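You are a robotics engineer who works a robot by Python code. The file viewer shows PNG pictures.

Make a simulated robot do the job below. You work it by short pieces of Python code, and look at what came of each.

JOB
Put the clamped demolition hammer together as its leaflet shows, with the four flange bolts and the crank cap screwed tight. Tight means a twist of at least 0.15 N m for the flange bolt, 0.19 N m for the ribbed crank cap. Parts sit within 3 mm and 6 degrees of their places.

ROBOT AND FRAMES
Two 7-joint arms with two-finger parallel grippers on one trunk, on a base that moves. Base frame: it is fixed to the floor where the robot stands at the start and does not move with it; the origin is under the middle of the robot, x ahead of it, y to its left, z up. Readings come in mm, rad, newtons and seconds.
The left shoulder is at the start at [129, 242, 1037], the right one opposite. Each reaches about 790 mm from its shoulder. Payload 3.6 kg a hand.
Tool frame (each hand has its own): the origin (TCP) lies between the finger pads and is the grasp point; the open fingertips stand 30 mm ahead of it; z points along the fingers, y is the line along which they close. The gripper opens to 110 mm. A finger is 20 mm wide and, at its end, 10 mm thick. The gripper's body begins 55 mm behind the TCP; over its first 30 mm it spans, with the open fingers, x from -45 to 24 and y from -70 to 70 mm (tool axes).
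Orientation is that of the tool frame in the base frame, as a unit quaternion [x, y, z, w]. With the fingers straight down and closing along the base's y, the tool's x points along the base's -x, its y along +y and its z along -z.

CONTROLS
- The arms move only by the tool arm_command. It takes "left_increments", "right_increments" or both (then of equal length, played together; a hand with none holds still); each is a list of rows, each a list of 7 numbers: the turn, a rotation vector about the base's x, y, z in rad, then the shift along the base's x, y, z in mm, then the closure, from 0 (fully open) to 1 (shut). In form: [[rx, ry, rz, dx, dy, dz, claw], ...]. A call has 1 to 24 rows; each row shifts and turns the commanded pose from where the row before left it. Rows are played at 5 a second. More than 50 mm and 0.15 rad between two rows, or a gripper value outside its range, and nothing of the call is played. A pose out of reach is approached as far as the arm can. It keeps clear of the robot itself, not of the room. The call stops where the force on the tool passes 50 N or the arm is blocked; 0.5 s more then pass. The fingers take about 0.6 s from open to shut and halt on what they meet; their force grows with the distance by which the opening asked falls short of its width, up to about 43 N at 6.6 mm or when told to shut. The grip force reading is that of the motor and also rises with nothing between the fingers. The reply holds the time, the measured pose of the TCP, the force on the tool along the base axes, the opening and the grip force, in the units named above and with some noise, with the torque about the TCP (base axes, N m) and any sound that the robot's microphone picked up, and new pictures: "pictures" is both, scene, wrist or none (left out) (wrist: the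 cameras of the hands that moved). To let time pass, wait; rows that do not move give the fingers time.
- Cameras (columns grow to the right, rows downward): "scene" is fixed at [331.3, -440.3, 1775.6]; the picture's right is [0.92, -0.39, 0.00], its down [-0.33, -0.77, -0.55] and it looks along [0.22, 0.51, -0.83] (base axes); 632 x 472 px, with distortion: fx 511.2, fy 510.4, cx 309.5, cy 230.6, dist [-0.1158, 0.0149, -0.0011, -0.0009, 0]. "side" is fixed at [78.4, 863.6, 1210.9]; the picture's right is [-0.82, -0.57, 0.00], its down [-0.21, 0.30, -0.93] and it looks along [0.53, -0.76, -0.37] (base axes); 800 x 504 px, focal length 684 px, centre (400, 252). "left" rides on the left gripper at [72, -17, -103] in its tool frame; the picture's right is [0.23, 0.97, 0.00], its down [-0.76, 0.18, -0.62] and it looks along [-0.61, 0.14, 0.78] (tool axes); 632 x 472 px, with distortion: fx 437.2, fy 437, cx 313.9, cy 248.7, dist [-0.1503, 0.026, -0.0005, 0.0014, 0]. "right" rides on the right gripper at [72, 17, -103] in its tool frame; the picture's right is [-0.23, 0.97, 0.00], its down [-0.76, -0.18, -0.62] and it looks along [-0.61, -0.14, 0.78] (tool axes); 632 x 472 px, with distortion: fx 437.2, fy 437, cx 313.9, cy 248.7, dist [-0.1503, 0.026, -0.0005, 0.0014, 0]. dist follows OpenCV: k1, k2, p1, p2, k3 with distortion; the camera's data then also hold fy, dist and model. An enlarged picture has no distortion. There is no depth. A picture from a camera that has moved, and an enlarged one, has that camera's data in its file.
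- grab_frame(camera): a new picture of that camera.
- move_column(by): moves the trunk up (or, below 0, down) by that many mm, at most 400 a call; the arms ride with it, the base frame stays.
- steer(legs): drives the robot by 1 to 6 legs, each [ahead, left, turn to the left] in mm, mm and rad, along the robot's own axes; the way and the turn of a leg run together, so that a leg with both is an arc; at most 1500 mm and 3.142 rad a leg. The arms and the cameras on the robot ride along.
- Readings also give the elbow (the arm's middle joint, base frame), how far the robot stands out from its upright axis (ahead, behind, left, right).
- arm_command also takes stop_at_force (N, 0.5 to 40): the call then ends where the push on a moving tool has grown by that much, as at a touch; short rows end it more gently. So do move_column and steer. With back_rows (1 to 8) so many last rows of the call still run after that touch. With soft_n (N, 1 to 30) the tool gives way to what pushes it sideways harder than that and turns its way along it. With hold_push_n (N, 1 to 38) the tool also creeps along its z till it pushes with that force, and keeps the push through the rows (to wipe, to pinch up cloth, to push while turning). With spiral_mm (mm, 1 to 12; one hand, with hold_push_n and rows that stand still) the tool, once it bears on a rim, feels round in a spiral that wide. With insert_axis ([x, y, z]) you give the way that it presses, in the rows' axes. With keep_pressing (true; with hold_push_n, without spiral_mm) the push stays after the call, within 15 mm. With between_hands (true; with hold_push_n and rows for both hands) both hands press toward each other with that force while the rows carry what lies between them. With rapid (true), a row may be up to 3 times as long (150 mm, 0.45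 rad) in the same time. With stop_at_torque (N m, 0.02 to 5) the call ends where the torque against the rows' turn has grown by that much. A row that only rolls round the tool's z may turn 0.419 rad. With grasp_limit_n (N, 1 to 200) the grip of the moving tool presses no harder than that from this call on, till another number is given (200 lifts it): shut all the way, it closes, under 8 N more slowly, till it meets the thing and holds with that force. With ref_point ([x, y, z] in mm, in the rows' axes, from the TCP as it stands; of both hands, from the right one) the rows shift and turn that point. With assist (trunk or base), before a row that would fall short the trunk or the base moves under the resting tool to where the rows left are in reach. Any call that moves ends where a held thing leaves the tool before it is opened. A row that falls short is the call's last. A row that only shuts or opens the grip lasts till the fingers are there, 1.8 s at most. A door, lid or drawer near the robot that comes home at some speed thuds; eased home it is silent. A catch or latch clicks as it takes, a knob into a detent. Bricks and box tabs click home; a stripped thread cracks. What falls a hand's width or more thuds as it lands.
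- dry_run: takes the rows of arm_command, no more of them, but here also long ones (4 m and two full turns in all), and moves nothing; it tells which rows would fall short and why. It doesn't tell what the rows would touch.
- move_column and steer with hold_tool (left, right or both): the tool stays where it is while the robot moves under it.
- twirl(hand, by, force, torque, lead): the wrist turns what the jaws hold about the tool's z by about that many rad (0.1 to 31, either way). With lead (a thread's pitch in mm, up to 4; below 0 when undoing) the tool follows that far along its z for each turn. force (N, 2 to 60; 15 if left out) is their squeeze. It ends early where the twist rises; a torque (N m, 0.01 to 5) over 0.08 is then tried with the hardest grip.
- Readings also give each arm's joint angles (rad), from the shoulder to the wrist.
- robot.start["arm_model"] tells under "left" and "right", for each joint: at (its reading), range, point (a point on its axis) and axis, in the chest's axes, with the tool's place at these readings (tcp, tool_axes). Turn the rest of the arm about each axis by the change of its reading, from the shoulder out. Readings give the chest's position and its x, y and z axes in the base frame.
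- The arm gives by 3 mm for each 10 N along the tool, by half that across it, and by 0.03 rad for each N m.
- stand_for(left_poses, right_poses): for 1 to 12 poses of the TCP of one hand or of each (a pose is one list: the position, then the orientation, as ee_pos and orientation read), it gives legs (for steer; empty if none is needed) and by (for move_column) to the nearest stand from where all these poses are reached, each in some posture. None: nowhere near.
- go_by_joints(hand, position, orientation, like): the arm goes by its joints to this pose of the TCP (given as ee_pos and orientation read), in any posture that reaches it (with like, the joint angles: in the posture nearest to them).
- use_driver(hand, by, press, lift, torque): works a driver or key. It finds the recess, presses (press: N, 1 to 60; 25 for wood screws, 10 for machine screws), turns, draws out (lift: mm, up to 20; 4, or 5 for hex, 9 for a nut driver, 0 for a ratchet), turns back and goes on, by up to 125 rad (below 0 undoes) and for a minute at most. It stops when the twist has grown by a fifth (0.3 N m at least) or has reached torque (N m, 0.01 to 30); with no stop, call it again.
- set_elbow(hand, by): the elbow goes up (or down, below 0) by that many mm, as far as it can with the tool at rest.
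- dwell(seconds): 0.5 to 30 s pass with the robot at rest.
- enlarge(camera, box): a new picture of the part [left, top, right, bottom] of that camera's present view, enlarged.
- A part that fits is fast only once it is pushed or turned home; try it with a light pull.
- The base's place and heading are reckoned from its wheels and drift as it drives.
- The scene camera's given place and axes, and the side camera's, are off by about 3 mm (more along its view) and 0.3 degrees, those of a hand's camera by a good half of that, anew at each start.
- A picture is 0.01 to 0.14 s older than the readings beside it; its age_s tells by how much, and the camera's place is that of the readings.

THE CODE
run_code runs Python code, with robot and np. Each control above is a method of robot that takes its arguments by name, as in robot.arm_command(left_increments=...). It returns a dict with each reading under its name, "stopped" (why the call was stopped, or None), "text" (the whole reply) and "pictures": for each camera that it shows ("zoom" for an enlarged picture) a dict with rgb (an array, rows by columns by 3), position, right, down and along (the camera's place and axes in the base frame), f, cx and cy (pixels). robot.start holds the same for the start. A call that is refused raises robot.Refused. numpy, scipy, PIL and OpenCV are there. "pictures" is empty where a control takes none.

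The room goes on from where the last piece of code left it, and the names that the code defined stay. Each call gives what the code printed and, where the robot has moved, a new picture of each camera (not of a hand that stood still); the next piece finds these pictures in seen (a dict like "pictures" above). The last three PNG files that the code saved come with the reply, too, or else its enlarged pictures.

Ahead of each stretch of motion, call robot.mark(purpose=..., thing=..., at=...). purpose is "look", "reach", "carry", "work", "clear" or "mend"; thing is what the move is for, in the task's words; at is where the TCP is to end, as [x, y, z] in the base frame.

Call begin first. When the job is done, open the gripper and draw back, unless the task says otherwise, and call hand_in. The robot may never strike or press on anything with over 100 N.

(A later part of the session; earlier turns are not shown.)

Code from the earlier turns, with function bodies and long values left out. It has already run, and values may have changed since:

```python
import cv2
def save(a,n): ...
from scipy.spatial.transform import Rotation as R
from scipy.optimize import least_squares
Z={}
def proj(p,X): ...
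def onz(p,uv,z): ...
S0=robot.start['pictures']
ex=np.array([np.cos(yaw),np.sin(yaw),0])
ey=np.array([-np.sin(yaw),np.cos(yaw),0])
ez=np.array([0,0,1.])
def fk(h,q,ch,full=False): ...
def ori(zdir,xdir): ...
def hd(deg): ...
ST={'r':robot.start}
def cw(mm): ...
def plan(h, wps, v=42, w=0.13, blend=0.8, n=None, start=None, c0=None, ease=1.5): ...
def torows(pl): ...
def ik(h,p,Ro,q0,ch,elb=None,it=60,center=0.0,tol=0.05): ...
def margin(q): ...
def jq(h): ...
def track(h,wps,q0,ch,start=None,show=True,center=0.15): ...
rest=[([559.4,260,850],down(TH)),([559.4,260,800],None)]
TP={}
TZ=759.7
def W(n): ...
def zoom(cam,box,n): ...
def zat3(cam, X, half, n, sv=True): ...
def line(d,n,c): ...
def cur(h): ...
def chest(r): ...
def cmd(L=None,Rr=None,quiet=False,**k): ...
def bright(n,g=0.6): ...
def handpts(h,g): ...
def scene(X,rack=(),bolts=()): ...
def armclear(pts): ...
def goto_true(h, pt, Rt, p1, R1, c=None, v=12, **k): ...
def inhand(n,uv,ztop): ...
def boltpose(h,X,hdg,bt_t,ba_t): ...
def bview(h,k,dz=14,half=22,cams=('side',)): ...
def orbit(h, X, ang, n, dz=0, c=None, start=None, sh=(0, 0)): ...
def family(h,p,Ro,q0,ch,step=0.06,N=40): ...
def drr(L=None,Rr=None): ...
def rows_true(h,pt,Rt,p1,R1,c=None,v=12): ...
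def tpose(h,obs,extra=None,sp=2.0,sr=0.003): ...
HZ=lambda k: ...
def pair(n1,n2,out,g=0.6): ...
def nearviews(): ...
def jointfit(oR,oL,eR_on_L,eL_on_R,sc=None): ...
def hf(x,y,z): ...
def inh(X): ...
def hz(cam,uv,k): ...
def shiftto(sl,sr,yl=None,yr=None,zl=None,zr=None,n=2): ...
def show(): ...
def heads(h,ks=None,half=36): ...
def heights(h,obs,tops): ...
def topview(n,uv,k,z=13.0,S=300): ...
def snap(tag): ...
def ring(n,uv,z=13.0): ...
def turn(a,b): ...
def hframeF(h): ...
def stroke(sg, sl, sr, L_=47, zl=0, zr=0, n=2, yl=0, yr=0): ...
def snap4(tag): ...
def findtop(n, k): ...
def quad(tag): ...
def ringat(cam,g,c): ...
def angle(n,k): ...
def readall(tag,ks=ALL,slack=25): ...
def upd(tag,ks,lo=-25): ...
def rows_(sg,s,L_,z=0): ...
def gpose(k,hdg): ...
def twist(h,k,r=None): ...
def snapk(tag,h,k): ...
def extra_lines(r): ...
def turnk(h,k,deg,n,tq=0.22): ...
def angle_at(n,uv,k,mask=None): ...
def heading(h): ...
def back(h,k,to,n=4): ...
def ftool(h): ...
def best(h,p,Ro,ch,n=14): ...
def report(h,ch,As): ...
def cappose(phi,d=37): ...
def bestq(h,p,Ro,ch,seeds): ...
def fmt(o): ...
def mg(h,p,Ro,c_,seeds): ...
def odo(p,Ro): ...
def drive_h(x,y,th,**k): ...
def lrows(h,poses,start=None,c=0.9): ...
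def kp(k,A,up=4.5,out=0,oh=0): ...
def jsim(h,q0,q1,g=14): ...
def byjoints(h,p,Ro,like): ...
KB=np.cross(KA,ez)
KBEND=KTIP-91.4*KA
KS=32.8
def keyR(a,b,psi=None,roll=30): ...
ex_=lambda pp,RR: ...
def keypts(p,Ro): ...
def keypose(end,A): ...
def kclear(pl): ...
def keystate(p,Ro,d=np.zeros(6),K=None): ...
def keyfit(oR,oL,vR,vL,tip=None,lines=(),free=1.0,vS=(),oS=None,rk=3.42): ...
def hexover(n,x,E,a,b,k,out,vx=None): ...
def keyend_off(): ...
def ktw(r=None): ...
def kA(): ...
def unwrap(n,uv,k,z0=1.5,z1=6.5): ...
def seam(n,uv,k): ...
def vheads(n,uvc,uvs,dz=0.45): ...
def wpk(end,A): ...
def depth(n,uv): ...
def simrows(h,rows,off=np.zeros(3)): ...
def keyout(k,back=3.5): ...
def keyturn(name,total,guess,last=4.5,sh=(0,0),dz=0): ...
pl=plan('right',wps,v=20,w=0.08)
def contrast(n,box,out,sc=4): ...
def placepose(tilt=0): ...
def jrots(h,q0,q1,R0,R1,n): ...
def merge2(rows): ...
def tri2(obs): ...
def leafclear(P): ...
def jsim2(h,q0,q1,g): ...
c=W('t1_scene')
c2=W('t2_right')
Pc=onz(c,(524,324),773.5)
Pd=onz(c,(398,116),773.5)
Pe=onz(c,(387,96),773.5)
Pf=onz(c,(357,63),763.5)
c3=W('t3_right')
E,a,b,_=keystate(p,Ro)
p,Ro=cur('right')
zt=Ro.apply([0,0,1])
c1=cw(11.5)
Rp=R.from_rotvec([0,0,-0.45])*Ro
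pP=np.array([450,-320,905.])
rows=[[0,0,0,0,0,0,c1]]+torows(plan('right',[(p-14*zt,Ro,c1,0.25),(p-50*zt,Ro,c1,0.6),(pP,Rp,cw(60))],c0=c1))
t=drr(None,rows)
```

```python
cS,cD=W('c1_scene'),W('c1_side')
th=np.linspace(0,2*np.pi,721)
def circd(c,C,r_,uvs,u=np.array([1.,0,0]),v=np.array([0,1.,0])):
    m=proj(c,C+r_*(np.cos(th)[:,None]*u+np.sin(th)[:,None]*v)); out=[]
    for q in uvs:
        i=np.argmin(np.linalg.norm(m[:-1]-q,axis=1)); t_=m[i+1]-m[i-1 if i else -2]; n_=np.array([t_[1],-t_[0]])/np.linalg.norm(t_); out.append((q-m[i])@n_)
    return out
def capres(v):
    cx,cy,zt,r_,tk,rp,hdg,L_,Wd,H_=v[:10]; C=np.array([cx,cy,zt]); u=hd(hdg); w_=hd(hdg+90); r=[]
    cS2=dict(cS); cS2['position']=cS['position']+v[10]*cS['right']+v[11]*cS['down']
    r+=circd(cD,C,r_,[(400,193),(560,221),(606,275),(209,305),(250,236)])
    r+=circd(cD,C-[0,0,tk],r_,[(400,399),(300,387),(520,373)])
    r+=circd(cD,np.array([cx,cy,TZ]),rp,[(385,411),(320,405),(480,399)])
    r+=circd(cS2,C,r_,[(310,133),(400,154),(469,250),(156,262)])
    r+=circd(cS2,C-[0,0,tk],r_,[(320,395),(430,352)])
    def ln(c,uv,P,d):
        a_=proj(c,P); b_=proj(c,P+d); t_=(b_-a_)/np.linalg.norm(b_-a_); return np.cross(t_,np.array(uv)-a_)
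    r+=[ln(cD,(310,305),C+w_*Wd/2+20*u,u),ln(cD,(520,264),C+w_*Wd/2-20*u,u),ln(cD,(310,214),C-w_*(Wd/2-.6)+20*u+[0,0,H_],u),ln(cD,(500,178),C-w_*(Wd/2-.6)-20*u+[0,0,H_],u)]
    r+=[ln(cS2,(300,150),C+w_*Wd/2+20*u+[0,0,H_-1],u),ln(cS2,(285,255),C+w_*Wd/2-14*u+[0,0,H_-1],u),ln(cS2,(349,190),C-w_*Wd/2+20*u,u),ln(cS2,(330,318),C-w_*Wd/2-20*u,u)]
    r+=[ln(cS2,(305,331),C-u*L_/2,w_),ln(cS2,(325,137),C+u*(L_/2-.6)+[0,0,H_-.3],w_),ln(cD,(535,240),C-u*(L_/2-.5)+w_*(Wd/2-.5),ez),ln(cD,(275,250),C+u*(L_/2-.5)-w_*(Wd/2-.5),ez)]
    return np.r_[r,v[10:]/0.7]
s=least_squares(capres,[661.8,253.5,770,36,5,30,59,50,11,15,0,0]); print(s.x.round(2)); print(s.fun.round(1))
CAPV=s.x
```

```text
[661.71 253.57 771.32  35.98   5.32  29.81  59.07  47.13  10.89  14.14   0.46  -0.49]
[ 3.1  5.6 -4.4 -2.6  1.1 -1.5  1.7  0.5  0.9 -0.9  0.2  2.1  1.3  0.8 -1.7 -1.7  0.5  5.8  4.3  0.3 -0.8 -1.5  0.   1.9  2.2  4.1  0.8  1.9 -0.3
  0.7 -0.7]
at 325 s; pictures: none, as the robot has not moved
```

```python
CAPC=np.array([661.7,253.6,802.8]); ch=chest(ST['r']); Rc=ori(-ez,hd(59.1))
Rt_=R.from_rotvec([0,-np.radians(28),0])*Rc; pb=CAPC+[-32,0,72]
qb,e,_=ik('left',pb,Rt_,np.array([2.0,0.865,-1.686,1.675,-2.298,1.393,1.52]),ch,center=0.2); print(qb,e); jsim2('left',jq('left'),qb,92)
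# whole later path in my own model
wps=[(CAPC+[0,0,25],Rc,None),(CAPC,Rc,None),(CAPC+[0,0,50],Rc,None)]
o=track('left',wps,qb,ch,start=(pb,Rt_)); 
pm,Rm_=cappose(-95,d=60)
Rmid=ori(np.array([0.7,-0.25,-0.67]),np.array([0.3,0.95,0]))
wps2=[(np.array([520,120,880.]),Rmid,None),(np.array([455,-20,850.]),cappose(-95)[1],None),(pm,Rm_,None),(*cappose(-95),None),(*cappose(0),None),(*cappose(95),None)]
print(Rm_.as_matrix())
o2=track('left',wps2,o[-1][0],ch,start=(CAPC+[0,0,50],Rc))
for k in o2[::4]: print(k[0],round(k[1],1),k[2][3].round(),round(armclear(k[2])))
```

```text
[ 2.003  0.841 -1.693  1.628 -2.26   1.408  1.483] 0.003271675000980257
    ['[526, 131, 964] h128 L262', '[576, 130, 966] h114 L221', '[620, 140, 964] b112 L178', '[654, 157, 956] h120 L144', '[675, 180, 943] t137 L119', '[684, 204, 926] t114 L109', '[678, 226, 907] t92 L115', '[660, 243, 889] t74 L120', '[630, 254, 875] t64 L126']
n 8 err 0.0 margin 0.60 maxstep 0.25 end [ 1.989  0.429 -1.78   0.798 -1.967  1.834  0.802] elb [ 382.  325. 1053.]
[[-0.088 -0.008  0.996]
 [ 0.992  0.087  0.089]
 [-0.087  0.996  0.   ]]
n 44 err 265.0 margin 0.00 maxstep 0.46 end [ 2.281 -0.401 -2.566  1.807 -2.862  2.136  0.52 ] elb [ 357.   85. 1114.]
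[ 1.986  0.429 -1.773  0.798 -1.974  1.838  0.801] 0.0 [ 382.  325. 1053.] 222
[ 1.917  0.802 -1.574  1.7   -2.165  1.467  1.631] 0.0 [ 324.  425. 1036.] 200
[ 1.878  0.853 -1.677  2.305 -2.862  1.408  2.537] 18.8 [ 313.  437. 1024.] 187
[ 2.348  0.065 -2.311  2.41  -2.862  2.052  3.002] 254.7 [ 376.  220. 1151.] 163
[ 2.22  -0.401 -2.391  1.932 -2.862  2.298  3.002] 249.9 [ 359.   81. 1101.] 100
[ 2.25  -0.401 -2.512  1.832 -2.862  2.187  3.002] 194.0 [ 359.   84. 1107.] 61
[ 2.281 -0.401 -2.566  1.808 -2.862  2.136  2.843] 195.5 [ 357.   85. 1114.] 53
[ 2.281 -0.401 -2.566  1.807 -2.862  2.136  2.334] 195.4 [ 357.   85. 1115.] 53
[ 2.281 -0.401 -2.566  1.807 -2.862  2.136  1.822] 195.4 [ 357.   85. 1115.] 53
[ 2.281 -0.401 -2.566  1.807 -2.862  2.136  1.31 ] 195.4 [ 357.   85. 1114.] 53
[ 2.281 -0.401 -2.566  1.807 -2.862  2.136  0.8  ] 195.4 [ 357.   85. 1114.] 53
at 325 s; pictures: none, as the robot has not moved
```

```python
def jsim3(h,q0,q1,g,cap=False):
    out=[]; P0=fk(h,q0,ch,True)[0]; P1=fk(h,q1,ch,True)[0]; dev=0
    for s in np.linspace(0,1,11):
        q=q0+(q1-q0)*s; pos,Rm,pts,axs=fk(h,q,ch,True); Ro=R.from_matrix(Rm); F_,B_=handpts(h,g); P=np.vstack([F_,B_])
        if cap: P=np.vstack([P,np.c_[36*np.cos(th[::40]),36*np.sin(th[::40]),43+0*th[::40]]])
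        P=pos+Ro.apply(P); a=scene(P); k=min(a,key=a.get); d=P1-P0; dev=max(dev,np.linalg.norm(np.cross(pos-P0,d))/np.linalg.norm(d))
        out.append('%s z%s %s%.0f L%.0f'%(pos.round().astype(int).tolist(),Rm[:,2].round(1).tolist(),k[0],a[k],leafclear(P)))
    print('    dev %.0f'%dev,*out,sep='\n      ')
print('to A leaning')
qa,e,_=ik('left',pb,Rt_,np.array([1.815,0.8,-1.264,1.6,1.6,-1.5,-1.032]),ch,center=0.2); print(qa,e); jsim3('left',jq('left'),qa,92)
print('B pick -> A mouth')
pL=CAPC+[-70,-10,70]; RL=R.from_rotvec([0,-np.radians(30),0])*Rc
qs,e,_=ik('left',pL,RL,qb,ch,center=0.2); print(qs,e)
for phi in(-95,):
    pm,Rm_=cappose(phi,d=95); pm=pm+[0,10,20]
    for seed in([0.891,0.021,-1.333,1.766,-0.379,-1.883,0.327],[1.19,0.05,-1.6,1.766,0.1,-2.25,0.8]):
        qm,e,_=ik('left',pm,Rm_,np.array(seed),ch,center=0.1); print(qm,e); jsim3('left',qs,qm,12,True)
```

```text
to A leaning
[ 1.706  0.823 -1.267  1.628  1.619 -1.666 -0.835] 0.0003415178371754992
    dev 243
      [526, 131, 964] z[0.1, -1.0, -0.1] h128 L262
      [551, 125, 1031] z[0.2, -0.9, 0.3] b129 L267
      [582, 144, 1089] z[0.3, -0.8, 0.5] b128 L265
      [617, 181, 1127] z[0.5, -0.5, 0.7] b159 L255
      [652, 229, 1139] z[0.7, -0.2, 0.7] b214 L225
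      [682, 278, 1122] z[0.8, 0.1, 0.6] t236 L186
      [701, 315, 1081] z[0.9, 0.3, 0.3] t224 L150
      [707, 333, 1023] z[0.9, 0.4, -0.0] t202 L127
      [696, 328, 960] z[0.8, 0.4, -0.4] t143 L114
      [669, 299, 907] z[0.7, 0.3, -0.7] t91 L106
      [630, 254, 875] z[0.5, -0.0, -0.9] t64 L126
B pick -> A mouth
[ 2.014  0.922 -1.71   1.841 -2.352  1.427  1.623] 0.000656186286732956
[ 0.759  0.011 -1.345  1.948 -0.466 -1.969  0.307] 0.00032724532093780697
    dev 99
      [592, 244, 873] z[0.5, -0.0, -0.9] t58 L156
      [580, 141, 840] z[0.5, -0.3, -0.8] t25 L163
      [550, 44, 828] z[0.4, -0.6, -0.7] h4 L198
      [512, -37, 839] z[0.3, -0.9, -0.4] h-19 L225
      [481, -94, 866] z[0.2, -1.0, -0.1] h26 L252
      [463, -125, 899] z[0.3, -0.9, 0.2] h2 L278
      [461, -132, 922] z[0.4, -0.8, 0.4] h15 L297
      [467, -123, 927] z[0.6, -0.6, 0.5] h41 L313
      [471, -103, 912] z[0.8, -0.4, 0.4] h15 L325
      [464, -81, 881] z[1.0, -0.1, 0.2] h24 L311
      [442, -60, 845] z[1.0, 0.1, 0.0] t32 L313
[ 0.937  0.039 -1.486  1.948 -0.189 -2.225  0.551] 0.0032868187225966205
    dev 107
      [592, 244, 873] z[0.5, -0.0, -0.9] t58 L156
      [580, 140, 844] z[0.5, -0.3, -0.8] t29 L165
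      [551, 42, 838] z[0.4, -0.7, -0.7] h3 L202
      [517, -36, 854] z[0.3, -0.9, -0.4] h-25 L226
      [492, -89, 883] z[0.2, -1.0, -0.1] h19 L249
      [480, -116, 913] z[0.3, -0.9, 0.2] h7 L270
      [482, -120, 929] z[0.5, -0.8, 0.4] h7 L285
      [487, -110, 926] z[0.7, -0.6, 0.4] h22 L300
      [486, -93, 904] z[0.9, -0.3, 0.3] h-0 L306
      [471, -75, 873] z[1.0, -0.1, 0.2] h18 L301
      [442, -60, 845] z[1.0, 0.1, 0.0] t32 L313
at 325 s; pictures: none, as the robot has not moved
```

```python
F_,B_=handpts('left',12); PC=np.vstack([F_[::3],B_[::2],np.c_[36*np.cos(th[::40]),36*np.sin(th[::40]),43+0*th[::40]]])
def jeval(q0,q1):
    m=1e9; L_=0; prev=None; rot=0
    for s in np.linspace(0,1,11):
        pos,Rm,pts,axs=fk('left',q0+(q1-q0)*s,ch,True); Ro=R.from_matrix(Rm); P=pos+Ro.apply(PC); m=min(m,min(scene(P).values()),leafclear(P))
        if prev is not None: L_+=np.linalg.norm(pos-prev[0]); rot+=(Ro*prev[1].inv()).magnitude()
        prev=(pos,Ro)
    return m,L_,rot
pm,Rm_=cappose(-95,d=62); res=[]
for dL,tl in(([-70,-10,80],30),([-110,-10,110],45)):
  pL=CAPC+dL; RL=R.from_rotvec([0,-np.radians(tl),0])*Rc; qs,e,_=ik('left',pL,RL,qb,ch,center=0.2)
  for P in([450,20,870],[450,60,880],[470,80,880],[470,120,900],[440,0,900],[490,120,880]):
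    for yaw in(0,-20,-35):
      for pit in(0,15):
        Ri=R.from_rotvec([0,0,np.radians(yaw)])*R.from_rotvec(np.radians(pit)*ey)*Rm_
        qm,e,_=ik('left',np.array(P,float),Ri,np.array([0.891,0.021,-1.333,1.766,-0.379,-1.883,0.327]),ch,center=0.1,it=40)
        if e>1: continue
        m,L_,rot=jeval(qs,qm); res.append((round(L_+np.linalg.norm(P-pm)+np.linalg.norm(dL)+100*(rot+(Ri*Rm_.inv()).magnitude())),round(m),tl,P,yaw,pit,qm.round(2).tolist()))
res.sort(key=lambda r:r[0])
for r_ in [r_ for r_ in res if r_[1]>40][:12]: print(r_)
```

```text
(1024, 50, 45, [490, 120, 880], -35, 0, [1.12, 1.07, -1.34, 2.37, -0.41, -0.87, 0.4])
(1049, 49, 45, [470, 80, 880], -35, 0, [1.11, 0.94, -1.38, 2.42, -0.32, -1.04, 0.33])
(1059, 53, 45, [470, 120, 900], -35, 0, [1.11, 1.11, -1.3, 2.47, -0.32, -0.92, 0.35])
(1070, 48, 45, [450, 60, 880], -35, 0, [1.08, 0.87, -1.4, 2.46, -0.3, -1.16, 0.29])
(1125, 48, 45, [440, 0, 900], -35, 0, [1.09, 0.62, -1.38, 2.45, -0.15, -1.37, 0.17])
(1133, 62, 45, [490, 120, 880], -35, 15, [1.14, 1.06, -1.17, 2.43, 0.27, -0.96, -0.03])
(1148, 52, 45, [490, 120, 880], -20, 0, [1.0, 0.9, -1.26, 2.41, -0.23, -1.32, 0.34])
(1159, 52, 45, [470, 80, 880], -35, 15, [1.1, 0.91, -1.17, 2.48, 0.29, -1.18, -0.01])
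(1164, 43, 45, [470, 80, 880], -20, 0, [0.97, 0.75, -1.29, 2.43, -0.22, -1.48, 0.29])
(1179, 48, 45, [450, 60, 880], -20, 0, [0.93, 0.66, -1.31, 2.45, -0.24, -1.57, 0.26])
(1188, 59, 45, [470, 120, 900], -20, 0, [0.98, 0.91, -1.21, 2.51, -0.17, -1.4, 0.3])
(1215, 45, 45, [440, 0, 900], -20, 0, [0.93, 0.4, -1.31, 2.4, -0.18, -1.72, 0.15])
at 325 s; pictures: none, as the robot has not moved
```

```python
robot.mark(purpose='reach',thing='crank cap',at=[float(v) for v in CAPC])
r=byjoints('left',pb,Rt_,qb)
print(cur('left')[1].as_matrix().round(3))
```

```text
[629.613 252.453 874.6  ] [ 1.998  0.841 -1.688  1.635 -2.271  1.414  1.492] None []
[[ 0.452  0.756  0.473]
 [ 0.858 -0.513  0.001]
 [ 0.244  0.406 -0.881]]
at 328 s; pictures: scene, left, side
```

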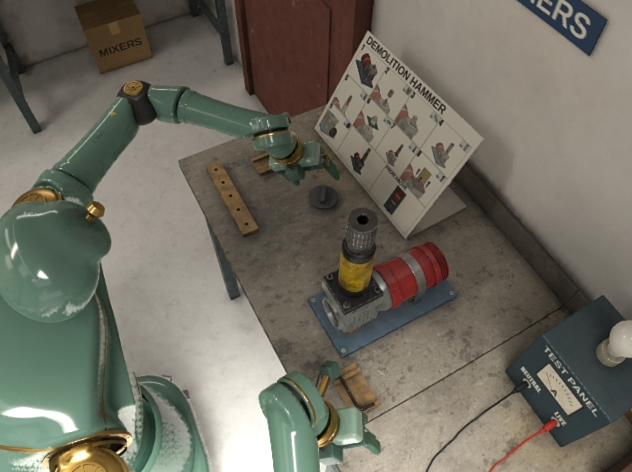

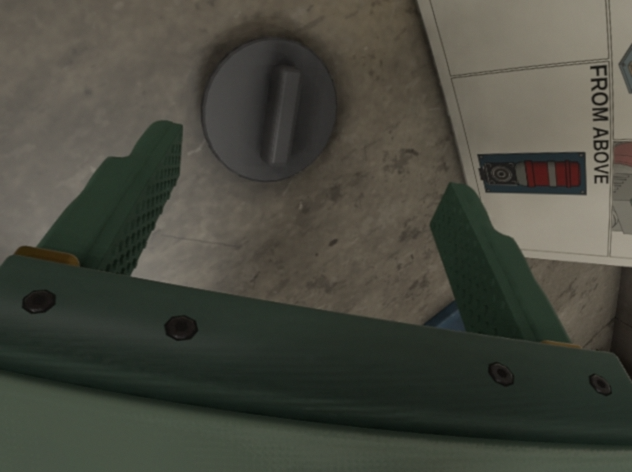

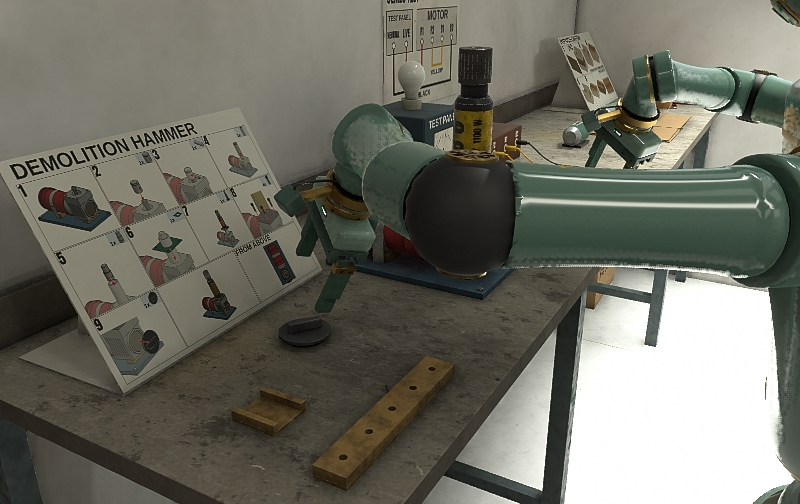

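```python
Z['c2_left']=S0['left']; TP['c2_left']=('left',*cur('left')); c=W('c2_left')
C0=np.array([661.7,253.6,771.3])
def rs(v): return circd(c,np.array([v[0],v[1],771.3]),36,[(202,115),(337,105),(270,38),(268,181),(222,60),(320,155),(222,163),(318,57)])
s=least_squares(rs,C0[:2]); print(s.x,s.fun.round(1))
rows=torows(plan('left',[(CAPC+[0,0,32],Rc,cw(36)),(CAPC+[0,0,9],Rc,cw(30),0.4)],v=30))
t=drr(rows); print(len(rows),t); assert 'every row' in t
r=cmd(L=rows)
zat3('left',C0,110,'c3_left'); zat3('side',C0+[0,0,12],34,'c3_side'); bright('c3_left',0.55); bright('c3_side',0.55)
```

```text
[660.877 253.559] [-0.4 -0.6  0.7  0.6 -1.  -1.   0.2  0.2]
8 every row is in reach
left pos [663.  254.  812.3] z [-0.003 -0.004 -1.   ] x [ 0.514  0.858 -0.004] F [0.8, -0.1, -0.4] T [0.03, -0.02, 0.0] open 30.2 grip 0.0 j [ 1.92  0.43 -1.79  0.79 -1.94  1.74  0.84] elb [ 386.  325. 1037.]
  t 330.1 stopped: None ["left joints allow a turn about the tool's z of: [3.84, -2.269]"]
at 330 s; pictures: scene, left, side, c3_left.png, c3_side.png
```

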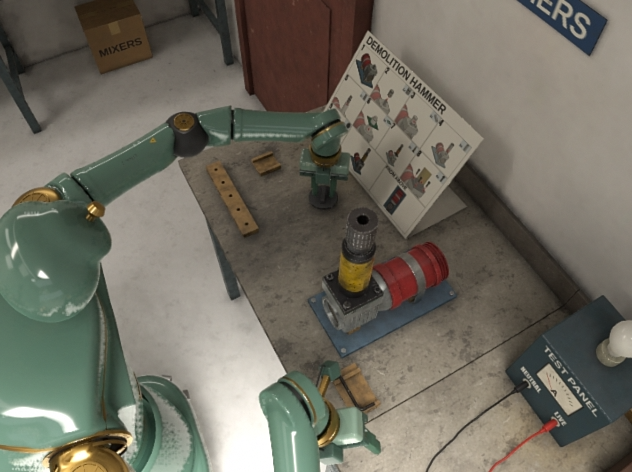

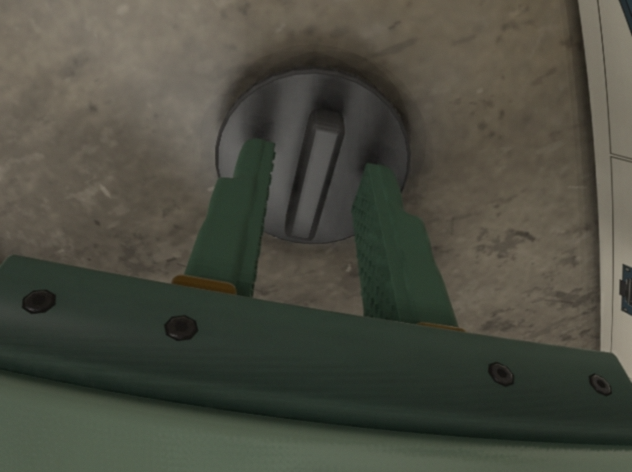

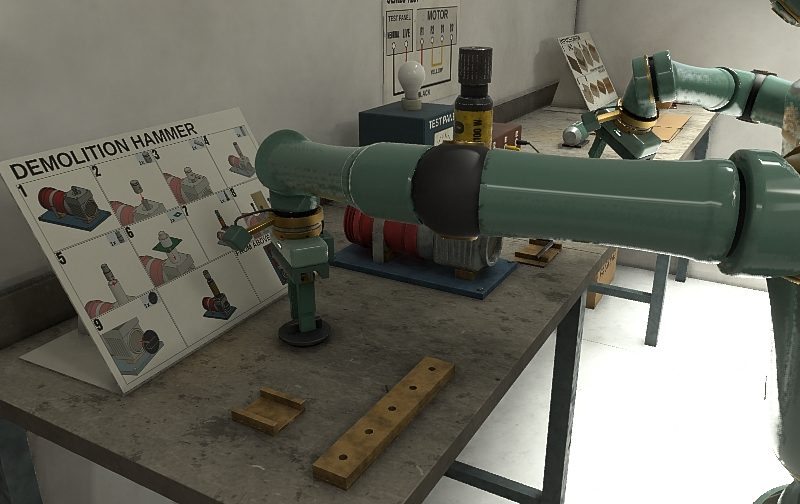

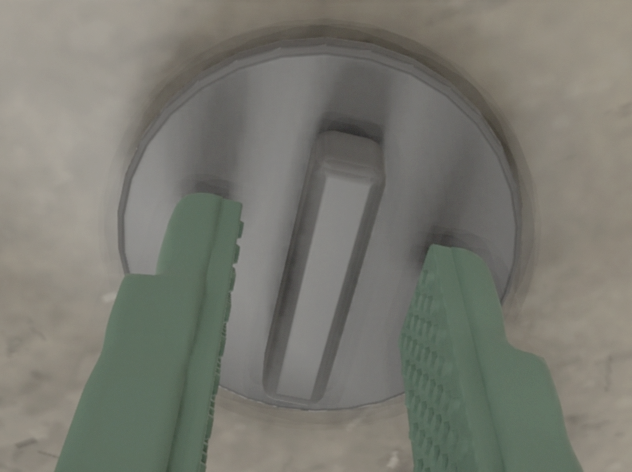

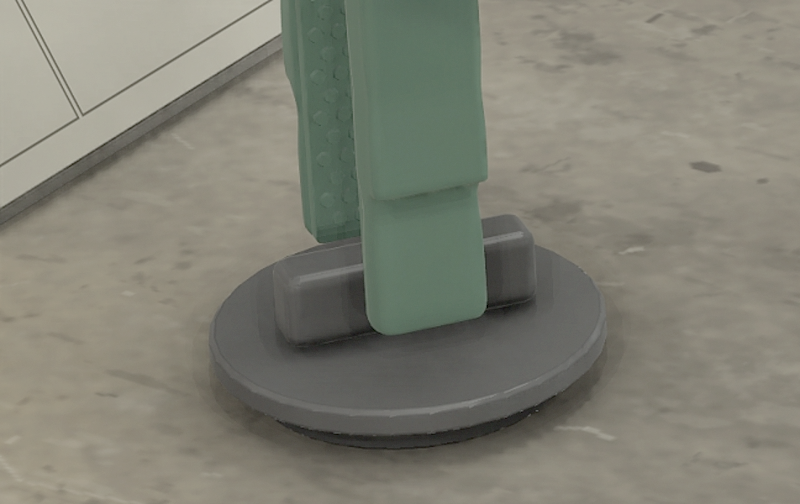

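```python
c=W('c3_left'); _,p,Ro=TP['c3_left']
def rs(v):
    C=np.array(v[:3]); r=circd(c,C-[0,0,0.5],v[3],[(310,410),(250,399),(380,403),(118,225),(522,225),(127,270),(510,285)])
    r+=circd(c,C-[0,0,5.0],v[3],[(325,39),(230,59),(420,63),(160,119),(490,128)])
    return np.r_[r,(v[3]-36)/0.05]
s=least_squares(rs,[661,253.5,771.3,36]); print(s.x,s.fun.round(1)); print('in tool',Ro.inv().apply(s.x[:3]-p))
im=np.clip(255*(Z['c3_left']['rgb']/255.)**0.55,0,255).astype(np.uint8).copy()
for dz in(0,-5.3): cv2.polylines(im,[np.round(16*proj(c,s.x[:3]+[0,0,dz]+36*np.c_[np.cos(th),np.sin(th),0*th])).astype(np.int32)],True,(0,255,0),1,cv2.LINE_AA,4)
u=hd(59.1); w_=hd(149.1)
for dz in(0,14.1): cv2.polylines(im,[np.round(16*proj(c,np.array([s.x[:3]+[0,0,dz]+a_*23.5*u+b_*5.45*w_ for a_,b_ in((1,1),(1,-1),(-1,-1),(-1,1))]))).astype(np.int32)],True,(255,255,0),1,cv2.LINE_AA,4)
save(im,'o1.png')
cD=W('c3_side'); im=np.clip(255*(Z['c3_side']['rgb']/255.)**0.55,0,255).astype(np.uint8).copy()
pt=p+(C0-s.x[:3])
for sy in(1,-1): cv2.polylines(im,[np.round(16*proj(cD,pt+Ro.apply(np.array([[10,sy*15.1,30],[10,sy*25.1,30],[-10,sy*25.1,30],[-10,sy*15.1,30]])))).astype(np.int32)],True,(255,255,0),1,cv2.LINE_AA,4)
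save(im,'o2.png'); print(pt)
```

```text
[661.749 252.265 772.218  36.   ] [ 0.3 -0.3 -0.4 -2.6 -0.9  1.2  1.4  0.  -0.2 -0.6  2.   0.1  0. ]
in tool [-1.927 -0.219 40.091]
[662.979 255.289 811.382]
at 330 s; pictures: o1.png, o2.png
```

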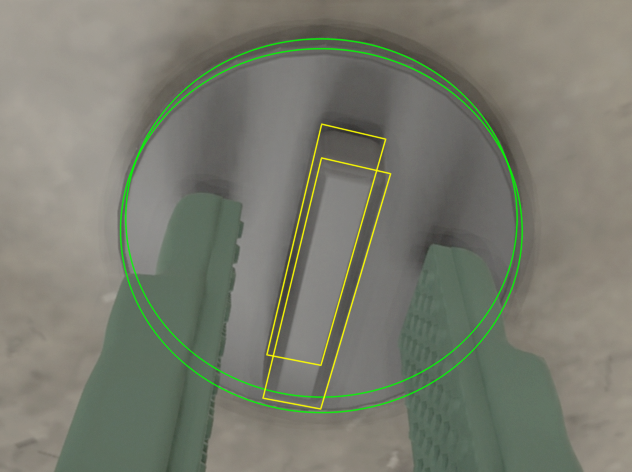

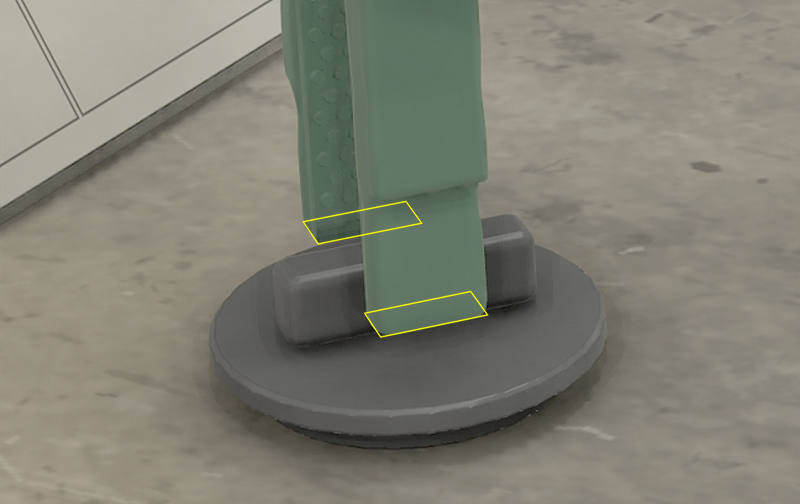

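```python
d=Ro.apply([-1.9,-0.3,8.6])
rows=[[0,0,0,*map(float,d*0.55),cw(22)],[0,0,0,*map(float,d*0.45),cw(17)],[0,0,0,0,0,0,cw(17)],[0,0,0,0,0,0,1.0]]
r=cmd(L=rows,grasp_limit_n=200)
zat3('left',C0,110,'c3_left'); zat3('side',C0+[0,0,12],34,'c3_side'); bright('c3_left',0.55); bright('c3_side',0.55)
```

```text
left pos [660.9 254.5 803. ] z [-0.006 -0.001 -1.   ] x [ 0.514  0.858 -0.004] F [-1.3, -0.4, -0.2] T [0.03, 0.02, 0.0] open 11.0 grip 42.5 j [ 1.9   0.42 -1.79  0.79 -1.94  1.73  0.85] elb [ 384.  327. 1028.]
  t 331.3 stopped: None ["left joints allow a turn about the tool's z of: [3.84, -2.269]"]
at 331 s; pictures: scene, left, side, c3_left.png, c3_side.png
```

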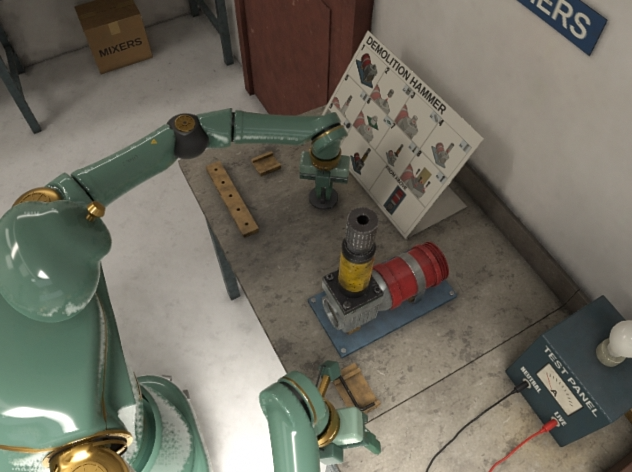

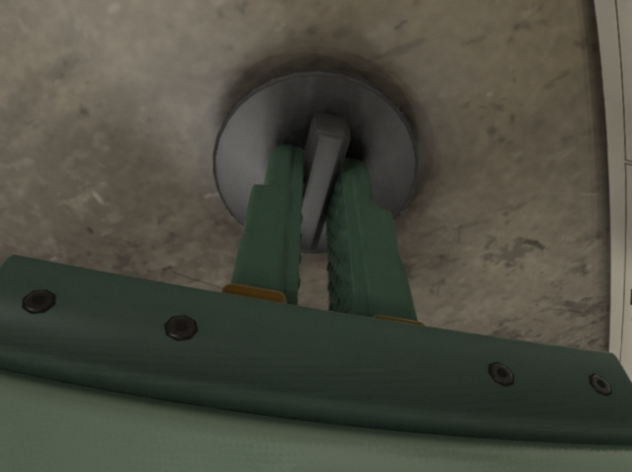

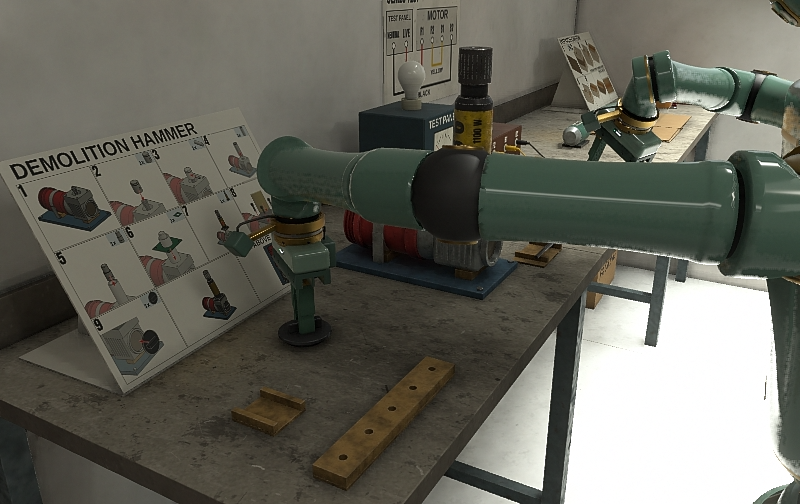

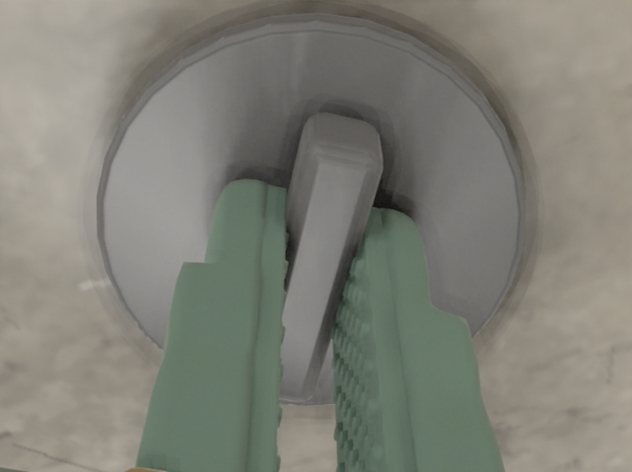

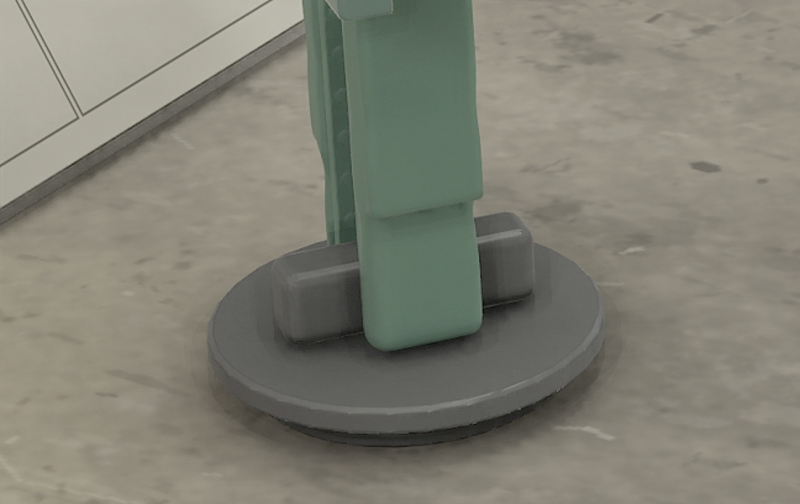

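```python
ch=chest(ST['r'])
pL=CAPC+[-110,-10,110]; RL=R.from_rotvec([0,-np.radians(45),0])*Rc
p,Ro=cur('left')
rows=torows(plan('left',[(p+[0,0,25],Ro,None,0.6),(pL,RL,None)],v=36,w=0.12))
t=drr(rows); print(len(rows),t); assert 'every row' in t
robot.mark(purpose='carry',thing='crank cap',at=[float(v) for v in cappose(-95)[0]])
r=cmd(L=rows)
p,Ro=cur('left'); zat3('left',p+Ro.apply([0,0,31.5]),110,'c4_left'); bright('c4_left',0.55)
zat3('side',p+Ro.apply([0,0,31.5]),45,'c4_side'); bright('c4_side',0.55)
Pi=np.array([490,120,880.]); Ri=R.from_rotvec([0,0,np.radians(-35)])*Rm_
qm,e,_=ik('left',Pi,Ri,np.array([1.12,1.07,-1.34,2.37,-0.41,-0.87,0.4]),ch,center=0.1); print(qm,e); jsim3('left',jq('left'),qm,12,True)
```

```text
10 every row is in reach
left pos [550.8 242.8 914. ] z [ 0.709  0.    -0.705] x [0.362 0.858 0.364] F [0.7, 0.4, -0.9] T [0.01, 0.03, -0.01] open 11.0 grip 43.2 j [ 2.04  1.09 -1.68  2.18 -2.65  1.44  1.85] elb [ 251.  484. 1053.]
  t 333.9 stopped: None ["left joints allow a turn about the tool's z of: [5.236, -1.396]"]
[ 1.087  1.067 -1.3    2.37  -0.399 -0.857  0.379] 0.0009360128997809752
    dev 66
      [550, 242, 912] z[0.7, 0.0, -0.7] t96 L214
      [526, 192, 881] z[0.6, -0.2, -0.8] t65 L224
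      [496, 143, 865] z[0.5, -0.5, -0.7] t49 L249
      [467, 102, 865] z[0.4, -0.7, -0.6] t50 L281
      [444, 70, 877] z[0.3, -0.8, -0.5] t65 L295
      [433, 50, 896] z[0.3, -0.9, -0.3] h66 L302
      [434, 43, 915] z[0.3, -0.9, -0.1] h62 L307
      [445, 49, 927] z[0.4, -0.9, 0.0] h59 L306
      [462, 66, 927] z[0.6, -0.8, 0.1] h64 L303
      [479, 90, 911] z[0.7, -0.7, 0.1] h70 L293
      [490, 120, 880] z[0.9, -0.5, 0.0] r55 L263
at 334 s; pictures: scene, left, side, c4_left.png, c4_side.png
```

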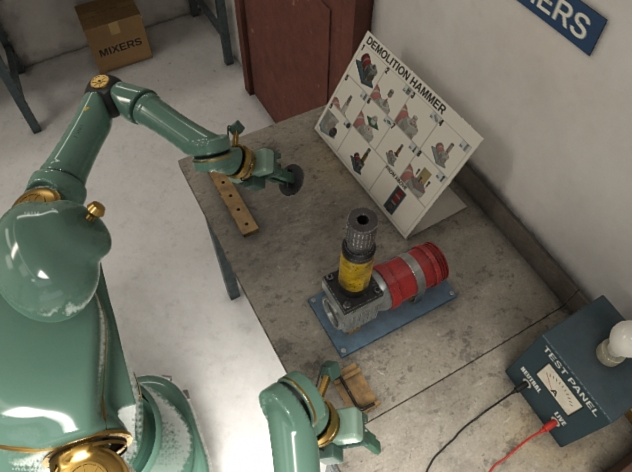

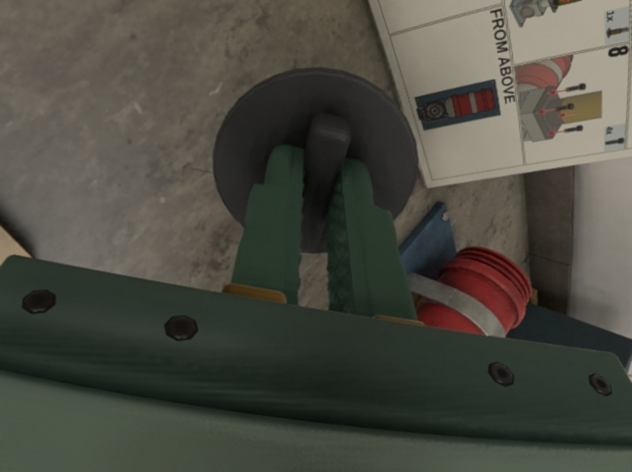

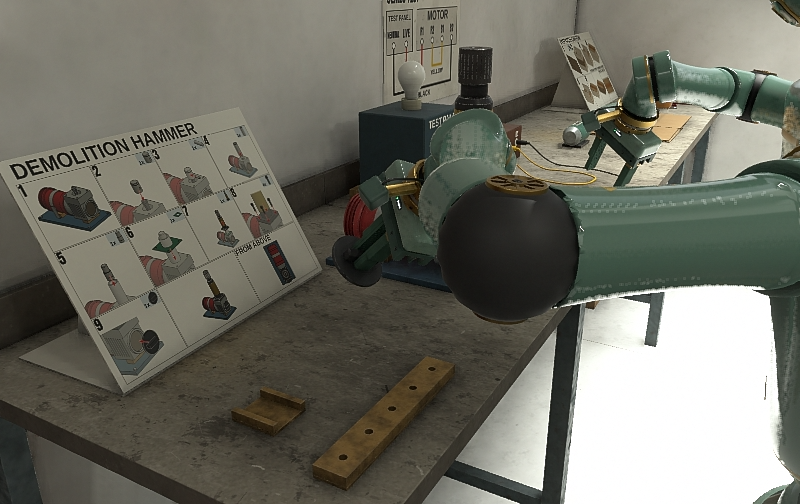

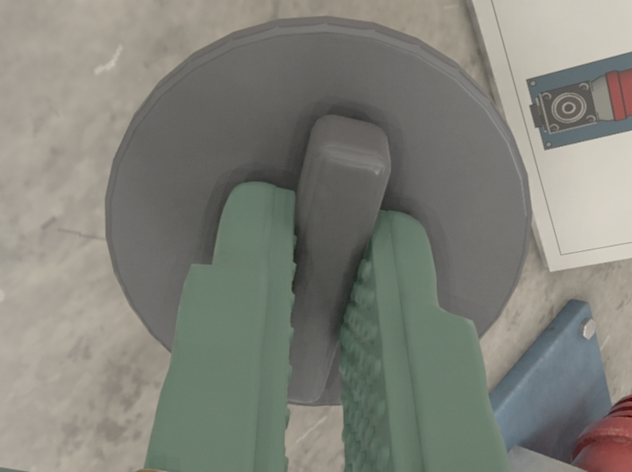

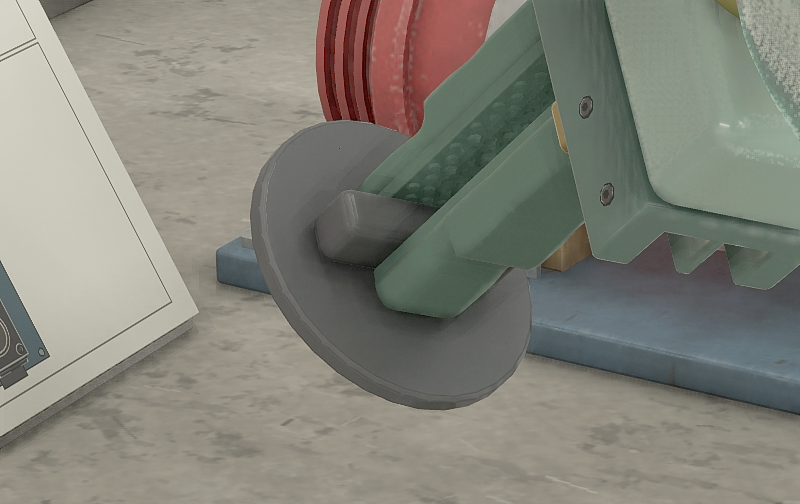

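```python
qs=jq('left'); res=[]
for P in([450,20,870],[450,60,880],[430,30,880],[440,0,900],[420,0,870],[470,60,900],[490,120,880],[460,40,920]):
    for yaw in(-25,-40,-52):
      for pit in(0,15):
       for seed in ([1.12,1.07,-1.34,2.37,-0.41,-0.87,0.4],[0.8,0.7,-1.1,2.37,-0.9,-0.87,0.8]):
        Ri=R.from_rotvec([0,0,np.radians(yaw)])*R.from_rotvec(np.radians(pit)*ey)*Rm_
        qm,e,_=ik('left',np.array(P,float),Ri,np.array(seed),ch,center=0.0,it=30)
        if e>1 or margin(qm)<0.04 or qm[5]>-0.55: continue
        m,L_,rot=jeval(qs,qm); res.append((round(L_+np.linalg.norm(P-pm)+100*(rot+(Ri*Rm_.inv()).magnitude())),round(m),round(L_+np.linalg.norm(P-pm)),P,yaw,pit,qm.round(2).tolist()))
res.sort(key=lambda r:r[0])
for r_ in [r_ for r_ in res if r_[1]>35][:12]: print(r_)
```

```text
(800, 38, 494, [450, 60, 880], -52, 0, [1.17, 1.02, -1.41, 2.38, -0.51, -0.6, 0.34])
(805, 38, 487, [450, 20, 870], -52, 0, [1.18, 0.87, -1.45, 2.34, -0.43, -0.71, 0.27])
(805, 38, 498, [450, 60, 880], -52, 0, [1.13, 1.02, -1.36, 2.38, -0.49, -0.59, 0.29])
(810, 38, 490, [450, 20, 870], -52, 0, [1.14, 0.87, -1.41, 2.34, -0.42, -0.7, 0.22])
(810, 48, 504, [470, 60, 900], -52, 0, [1.26, 1.01, -1.4, 2.36, -0.39, -0.58, 0.3])
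(815, 48, 508, [470, 60, 900], -52, 0, [1.22, 1.01, -1.36, 2.36, -0.37, -0.56, 0.25])
(832, 45, 545, [490, 120, 880], -40, 0, [1.14, 1.11, -1.34, 2.34, -0.49, -0.71, 0.43])
(833, 39, 512, [430, 30, 880], -52, 0, [1.17, 0.93, -1.45, 2.43, -0.41, -0.75, 0.26])
(840, 39, 516, [430, 30, 880], -52, 0, [1.11, 0.92, -1.4, 2.43, -0.39, -0.73, 0.2])
(843, 46, 553, [490, 120, 880], -40, 0, [1.04, 1.1, -1.23, 2.34, -0.46, -0.67, 0.36])
(846, 36, 514, [420, 0, 870], -52, 0, [1.14, 0.81, -1.48, 2.41, -0.39, -0.85, 0.21])
(852, 36, 518, [420, 0, 870], -52, 0, [1.09, 0.81, -1.43, 2.41, -0.37, -0.83, 0.16])
at 334 s; pictures: none, as the robot has not moved
```

```python
Pi=np.array([470,60,900.]); Ri=R.from_rotvec([0,0,np.radians(-51)])*Rm_
qm,e,_=ik('left',Pi,Ri,np.array([1.22,1.01,-1.36,2.36,-0.37,-0.56,0.25]),ch,center=0.0); print(qm,e); jsim3('left',jq('left'),qm,12,True)
print([round(armclear(fk('left',qs+(qm-qs)*s_,ch,True)[2])) for s_ in np.linspace(0,1,6)])
r=byjoints('left',Pi,Ri,qm)
p,Ro=cur('left')
wps=[(np.array([452,-35,855.]),R.from_rotvec([0,0,np.radians(-16)])*Rm_,None),(*cappose(-95,d=62),None),(*cappose(-95,d=52),None,0.3)]
pl=plan('left',wps,v=30,w=0.11); rows=torows(pl)
print([round(min(scene(pl[0][i]+pl[1][i].apply(PC)).values())) for i in range(len(pl[0]))])
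rest=[[0,0,0,*map(float,20*ex),1]]+[[*map(float,np.radians(19)*ex),0,0,0,1] for _ in range(10)]
print(len(rows),drr(rows+rest))
```

```text
[ 1.221  1.004 -1.357  2.363 -0.355 -0.596  0.25 ] 1.913659289077966e-05
    dev 45
      [550, 242, 912] z[0.7, 0.0, -0.7] t96 L214
      [525, 192, 882] z[0.6, -0.2, -0.8] t66 L226
      [494, 145, 866] z[0.5, -0.5, -0.8] t50 L250
      [463, 102, 864] z[0.3, -0.6, -0.7] t48 L284
      [438, 68, 874] z[0.2, -0.8, -0.6] t61 L299
      [422, 43, 892] z[0.2, -0.9, -0.4] h75 L308
      [417, 29, 912] z[0.2, -1.0, -0.2] h74 L315
      [424, 25, 927] z[0.3, -1.0, -0.0] h67 L317
      [438, 31, 932] z[0.4, -0.9, 0.0] h54 L314
      [455, 43, 923] z[0.6, -0.8, 0.1] h50 L310
      [470, 60, 900] z[0.7, -0.7, 0.0] h58 L300
[220, 187, 157, 134, 113, 95]
Traceback (most recent call last):
  File "code270", line 4, in <module>
    r=byjoints('left',Pi,Ri,qm)
  File "code202", line 3, in byjoints
    o=odo(p,Ro); r=robot.go_by_joints(hand=h,position=o[:3],orientation=o[3:],like=[float(x) for x in like]); ST['r']=r; print(cur(h)[0],jq(h),r['stopped'],extra_lines(r)); return r
                   ~~~~~~~~~~~~~~~~~~^^^^^^^^^^^^^^^^^^^^^^^^^^^^^^^^^^^^^^^^^^^^^^^^^^^^^^^^^^^^^^^^^^^^^^^
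Refused: it found no way there; nothing moved
at 334 s; pictures: scene, side
```

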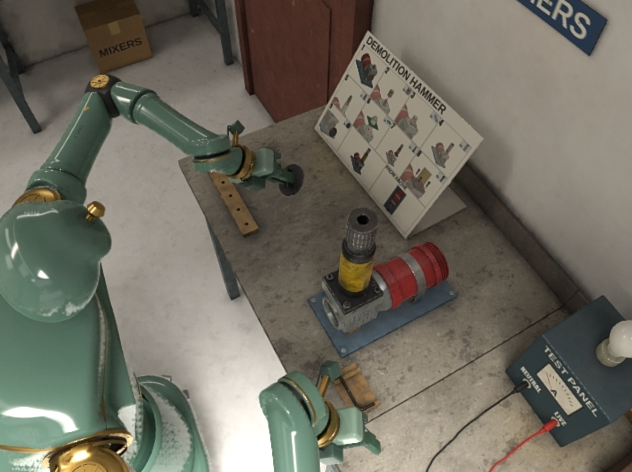

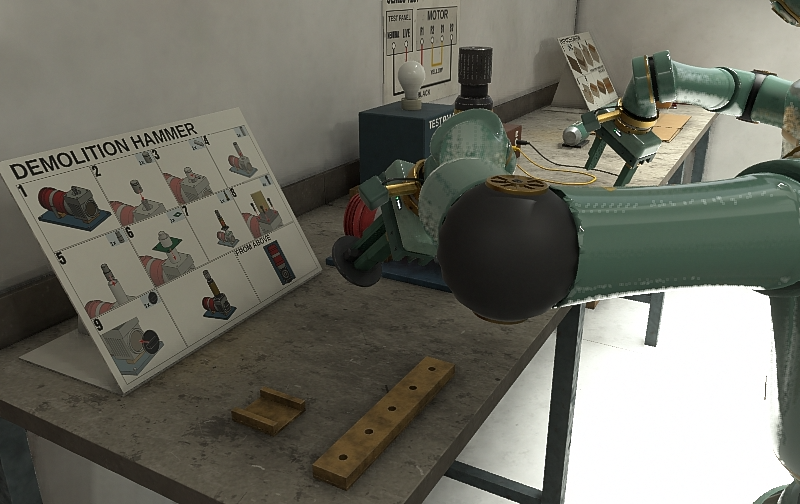

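```python
def sink(q0,q1):
    zs=[fk('left',q0+(q1-q0)*s_,ch,True)[0][2] for s_ in np.linspace(0,1,11)]; return min(zs[0],zs[-1])-min(zs)
res=[]
for P in([450,60,880],[470,80,880],[470,120,900],[490,120,880],[500,100,870],[460,50,865],[510,150,890]):
    for yaw in(-35,-45):
      for pit in(0,15):
        Ri=R.from_rotvec([0,0,np.radians(yaw)])*R.from_rotvec(np.radians(pit)*ey)*Rm_
        qm,e,_=ik('left',np.array(P,float),Ri,np.array([1.12,1.07,-1.34,2.37,-0.41,-0.87,0.4]),ch,center=0.0,it=30)
        if e>1 or margin(qm)<0.04 or qm[5]>-0.5: continue
        m,L_,rot=jeval(qs,qm); res.append((round(L_+np.linalg.norm(P-pm)+100*(rot+(Ri*Rm_.inv()).magnitude())),round(m),round(sink(qs,qm)),P,yaw,pit,qm.round(2),Ri))
res=[r_ for r_ in res if r_[1]>36 and r_[2]<25]; res.sort(key=lambda r:r[0])
for r_ in res: print(r_[:7])
done=False
for r_ in res[:8]:
    try:
        r=byjoints('left',np.array(r_[3],float),r_[7],r_[6]); print('went',r_[:7]); done=True; break
    except robot.Refused as e_: print('refused',r_[3:6],e_)
```

```text
(790, 41, 14, [500, 100, 870], -45, 0, array([ 1.15,  1.05, -1.34,  2.26, -0.57, -0.58,  0.44]))
(793, 42, 23, [490, 120, 880], -45, 0, array([ 1.14,  1.14, -1.32,  2.31, -0.61, -0.55,  0.49]))
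(824, 43, 22, [470, 80, 880], -45, 0, array([ 1.16,  1.03, -1.38,  2.37, -0.46, -0.72,  0.36]))
(825, 39, 11, [460, 50, 865], -45, 0, array([ 1.12,  0.92, -1.42,  2.36, -0.45, -0.82,  0.32]))
(847, 43, 22, [450, 60, 880], -45, 0, array([ 1.14,  0.97, -1.41,  2.43, -0.4 , -0.83,  0.3 ]))
(861, 52, 23, [510, 150, 890], -35, 0, array([ 1.16,  1.15, -1.3 ,  2.32, -0.44, -0.73,  0.45]))
(864, 44, 6, [500, 100, 870], -35, 0, array([ 1.12,  0.98, -1.35,  2.31, -0.4 , -0.9 ,  0.38]))
(871, 49, 15, [490, 120, 880], -35, 0, array([ 1.12,  1.07, -1.34,  2.37, -0.41, -0.87,  0.4 ]))
(871, 54, 0, [500, 100, 870], -45, 15, array([ 1.45,  1.07, -1.51,  2.32,  0.13, -0.67,  0.02]))
(879, 55, 10, [490, 120, 880], -45, 15, array([ 1.47,  1.16, -1.51,  2.37,  0.15, -0.62,  0.  ]))
(892, 44, 4, [460, 50, 865], -35, 0, array([ 1.07,  0.82, -1.41,  2.39, -0.34, -1.13,  0.3 ]))
(897, 49, 15, [470, 80, 880], -35, 0, array([ 1.11,  0.94, -1.37,  2.42, -0.32, -1.04,  0.32]))
(898, 56, 8, [470, 80, 880], -45, 15, array([ 1.42,  1.04, -1.48,  2.44,  0.19, -0.84,  0.04]))
(899, 45, 0, [460, 50, 865], -45, 15, array([ 1.35,  0.93, -1.48,  2.43,  0.16, -0.96,  0.07]))
(918, 47, 17, [450, 60, 880], -35, 0, array([ 1.08,  0.87, -1.4 ,  2.46, -0.3 , -1.15,  0.29]))
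(939, 45, 0, [500, 100, 870], -35, 15, array([ 1.34,  1.  , -1.42,  2.38,  0.19, -1.01,  0.13]))
(941, 61, 13, [510, 150, 890], -35, 15, array([ 1.43,  1.18, -1.42,  2.38,  0.22, -0.8 ,  0.08]))
(946, 60, 4, [490, 120, 880], -35, 15, array([ 1.36,  1.09, -1.41,  2.44,  0.2 , -0.97,  0.13]))
(970, 42, 0, [460, 50, 865], -35, 15, array([ 1.24,  0.82, -1.41,  2.47,  0.2 , -1.31,  0.17]))
refused ([500, 100, 870], -45, 0) it found no way there; nothing moved
refused ([490, 120, 880], -45, 0) it found no way there; nothing moved
refused ([470, 80, 880], -45, 0) it found no way there; nothing moved
refused ([460, 50, 865], -45, 0) it found no way there; nothing moved
refused ([450, 60, 880], -45, 0) it found no way there; nothing moved
refused ([510, 150, 890], -35, 0) it found no way there; nothing moved
refused ([500, 100, 870], -35, 0) it found no way there; nothing moved
refused ([490, 120, 880], -35, 0) it found no way there; nothing moved
at 334 s; pictures: scene, side
```

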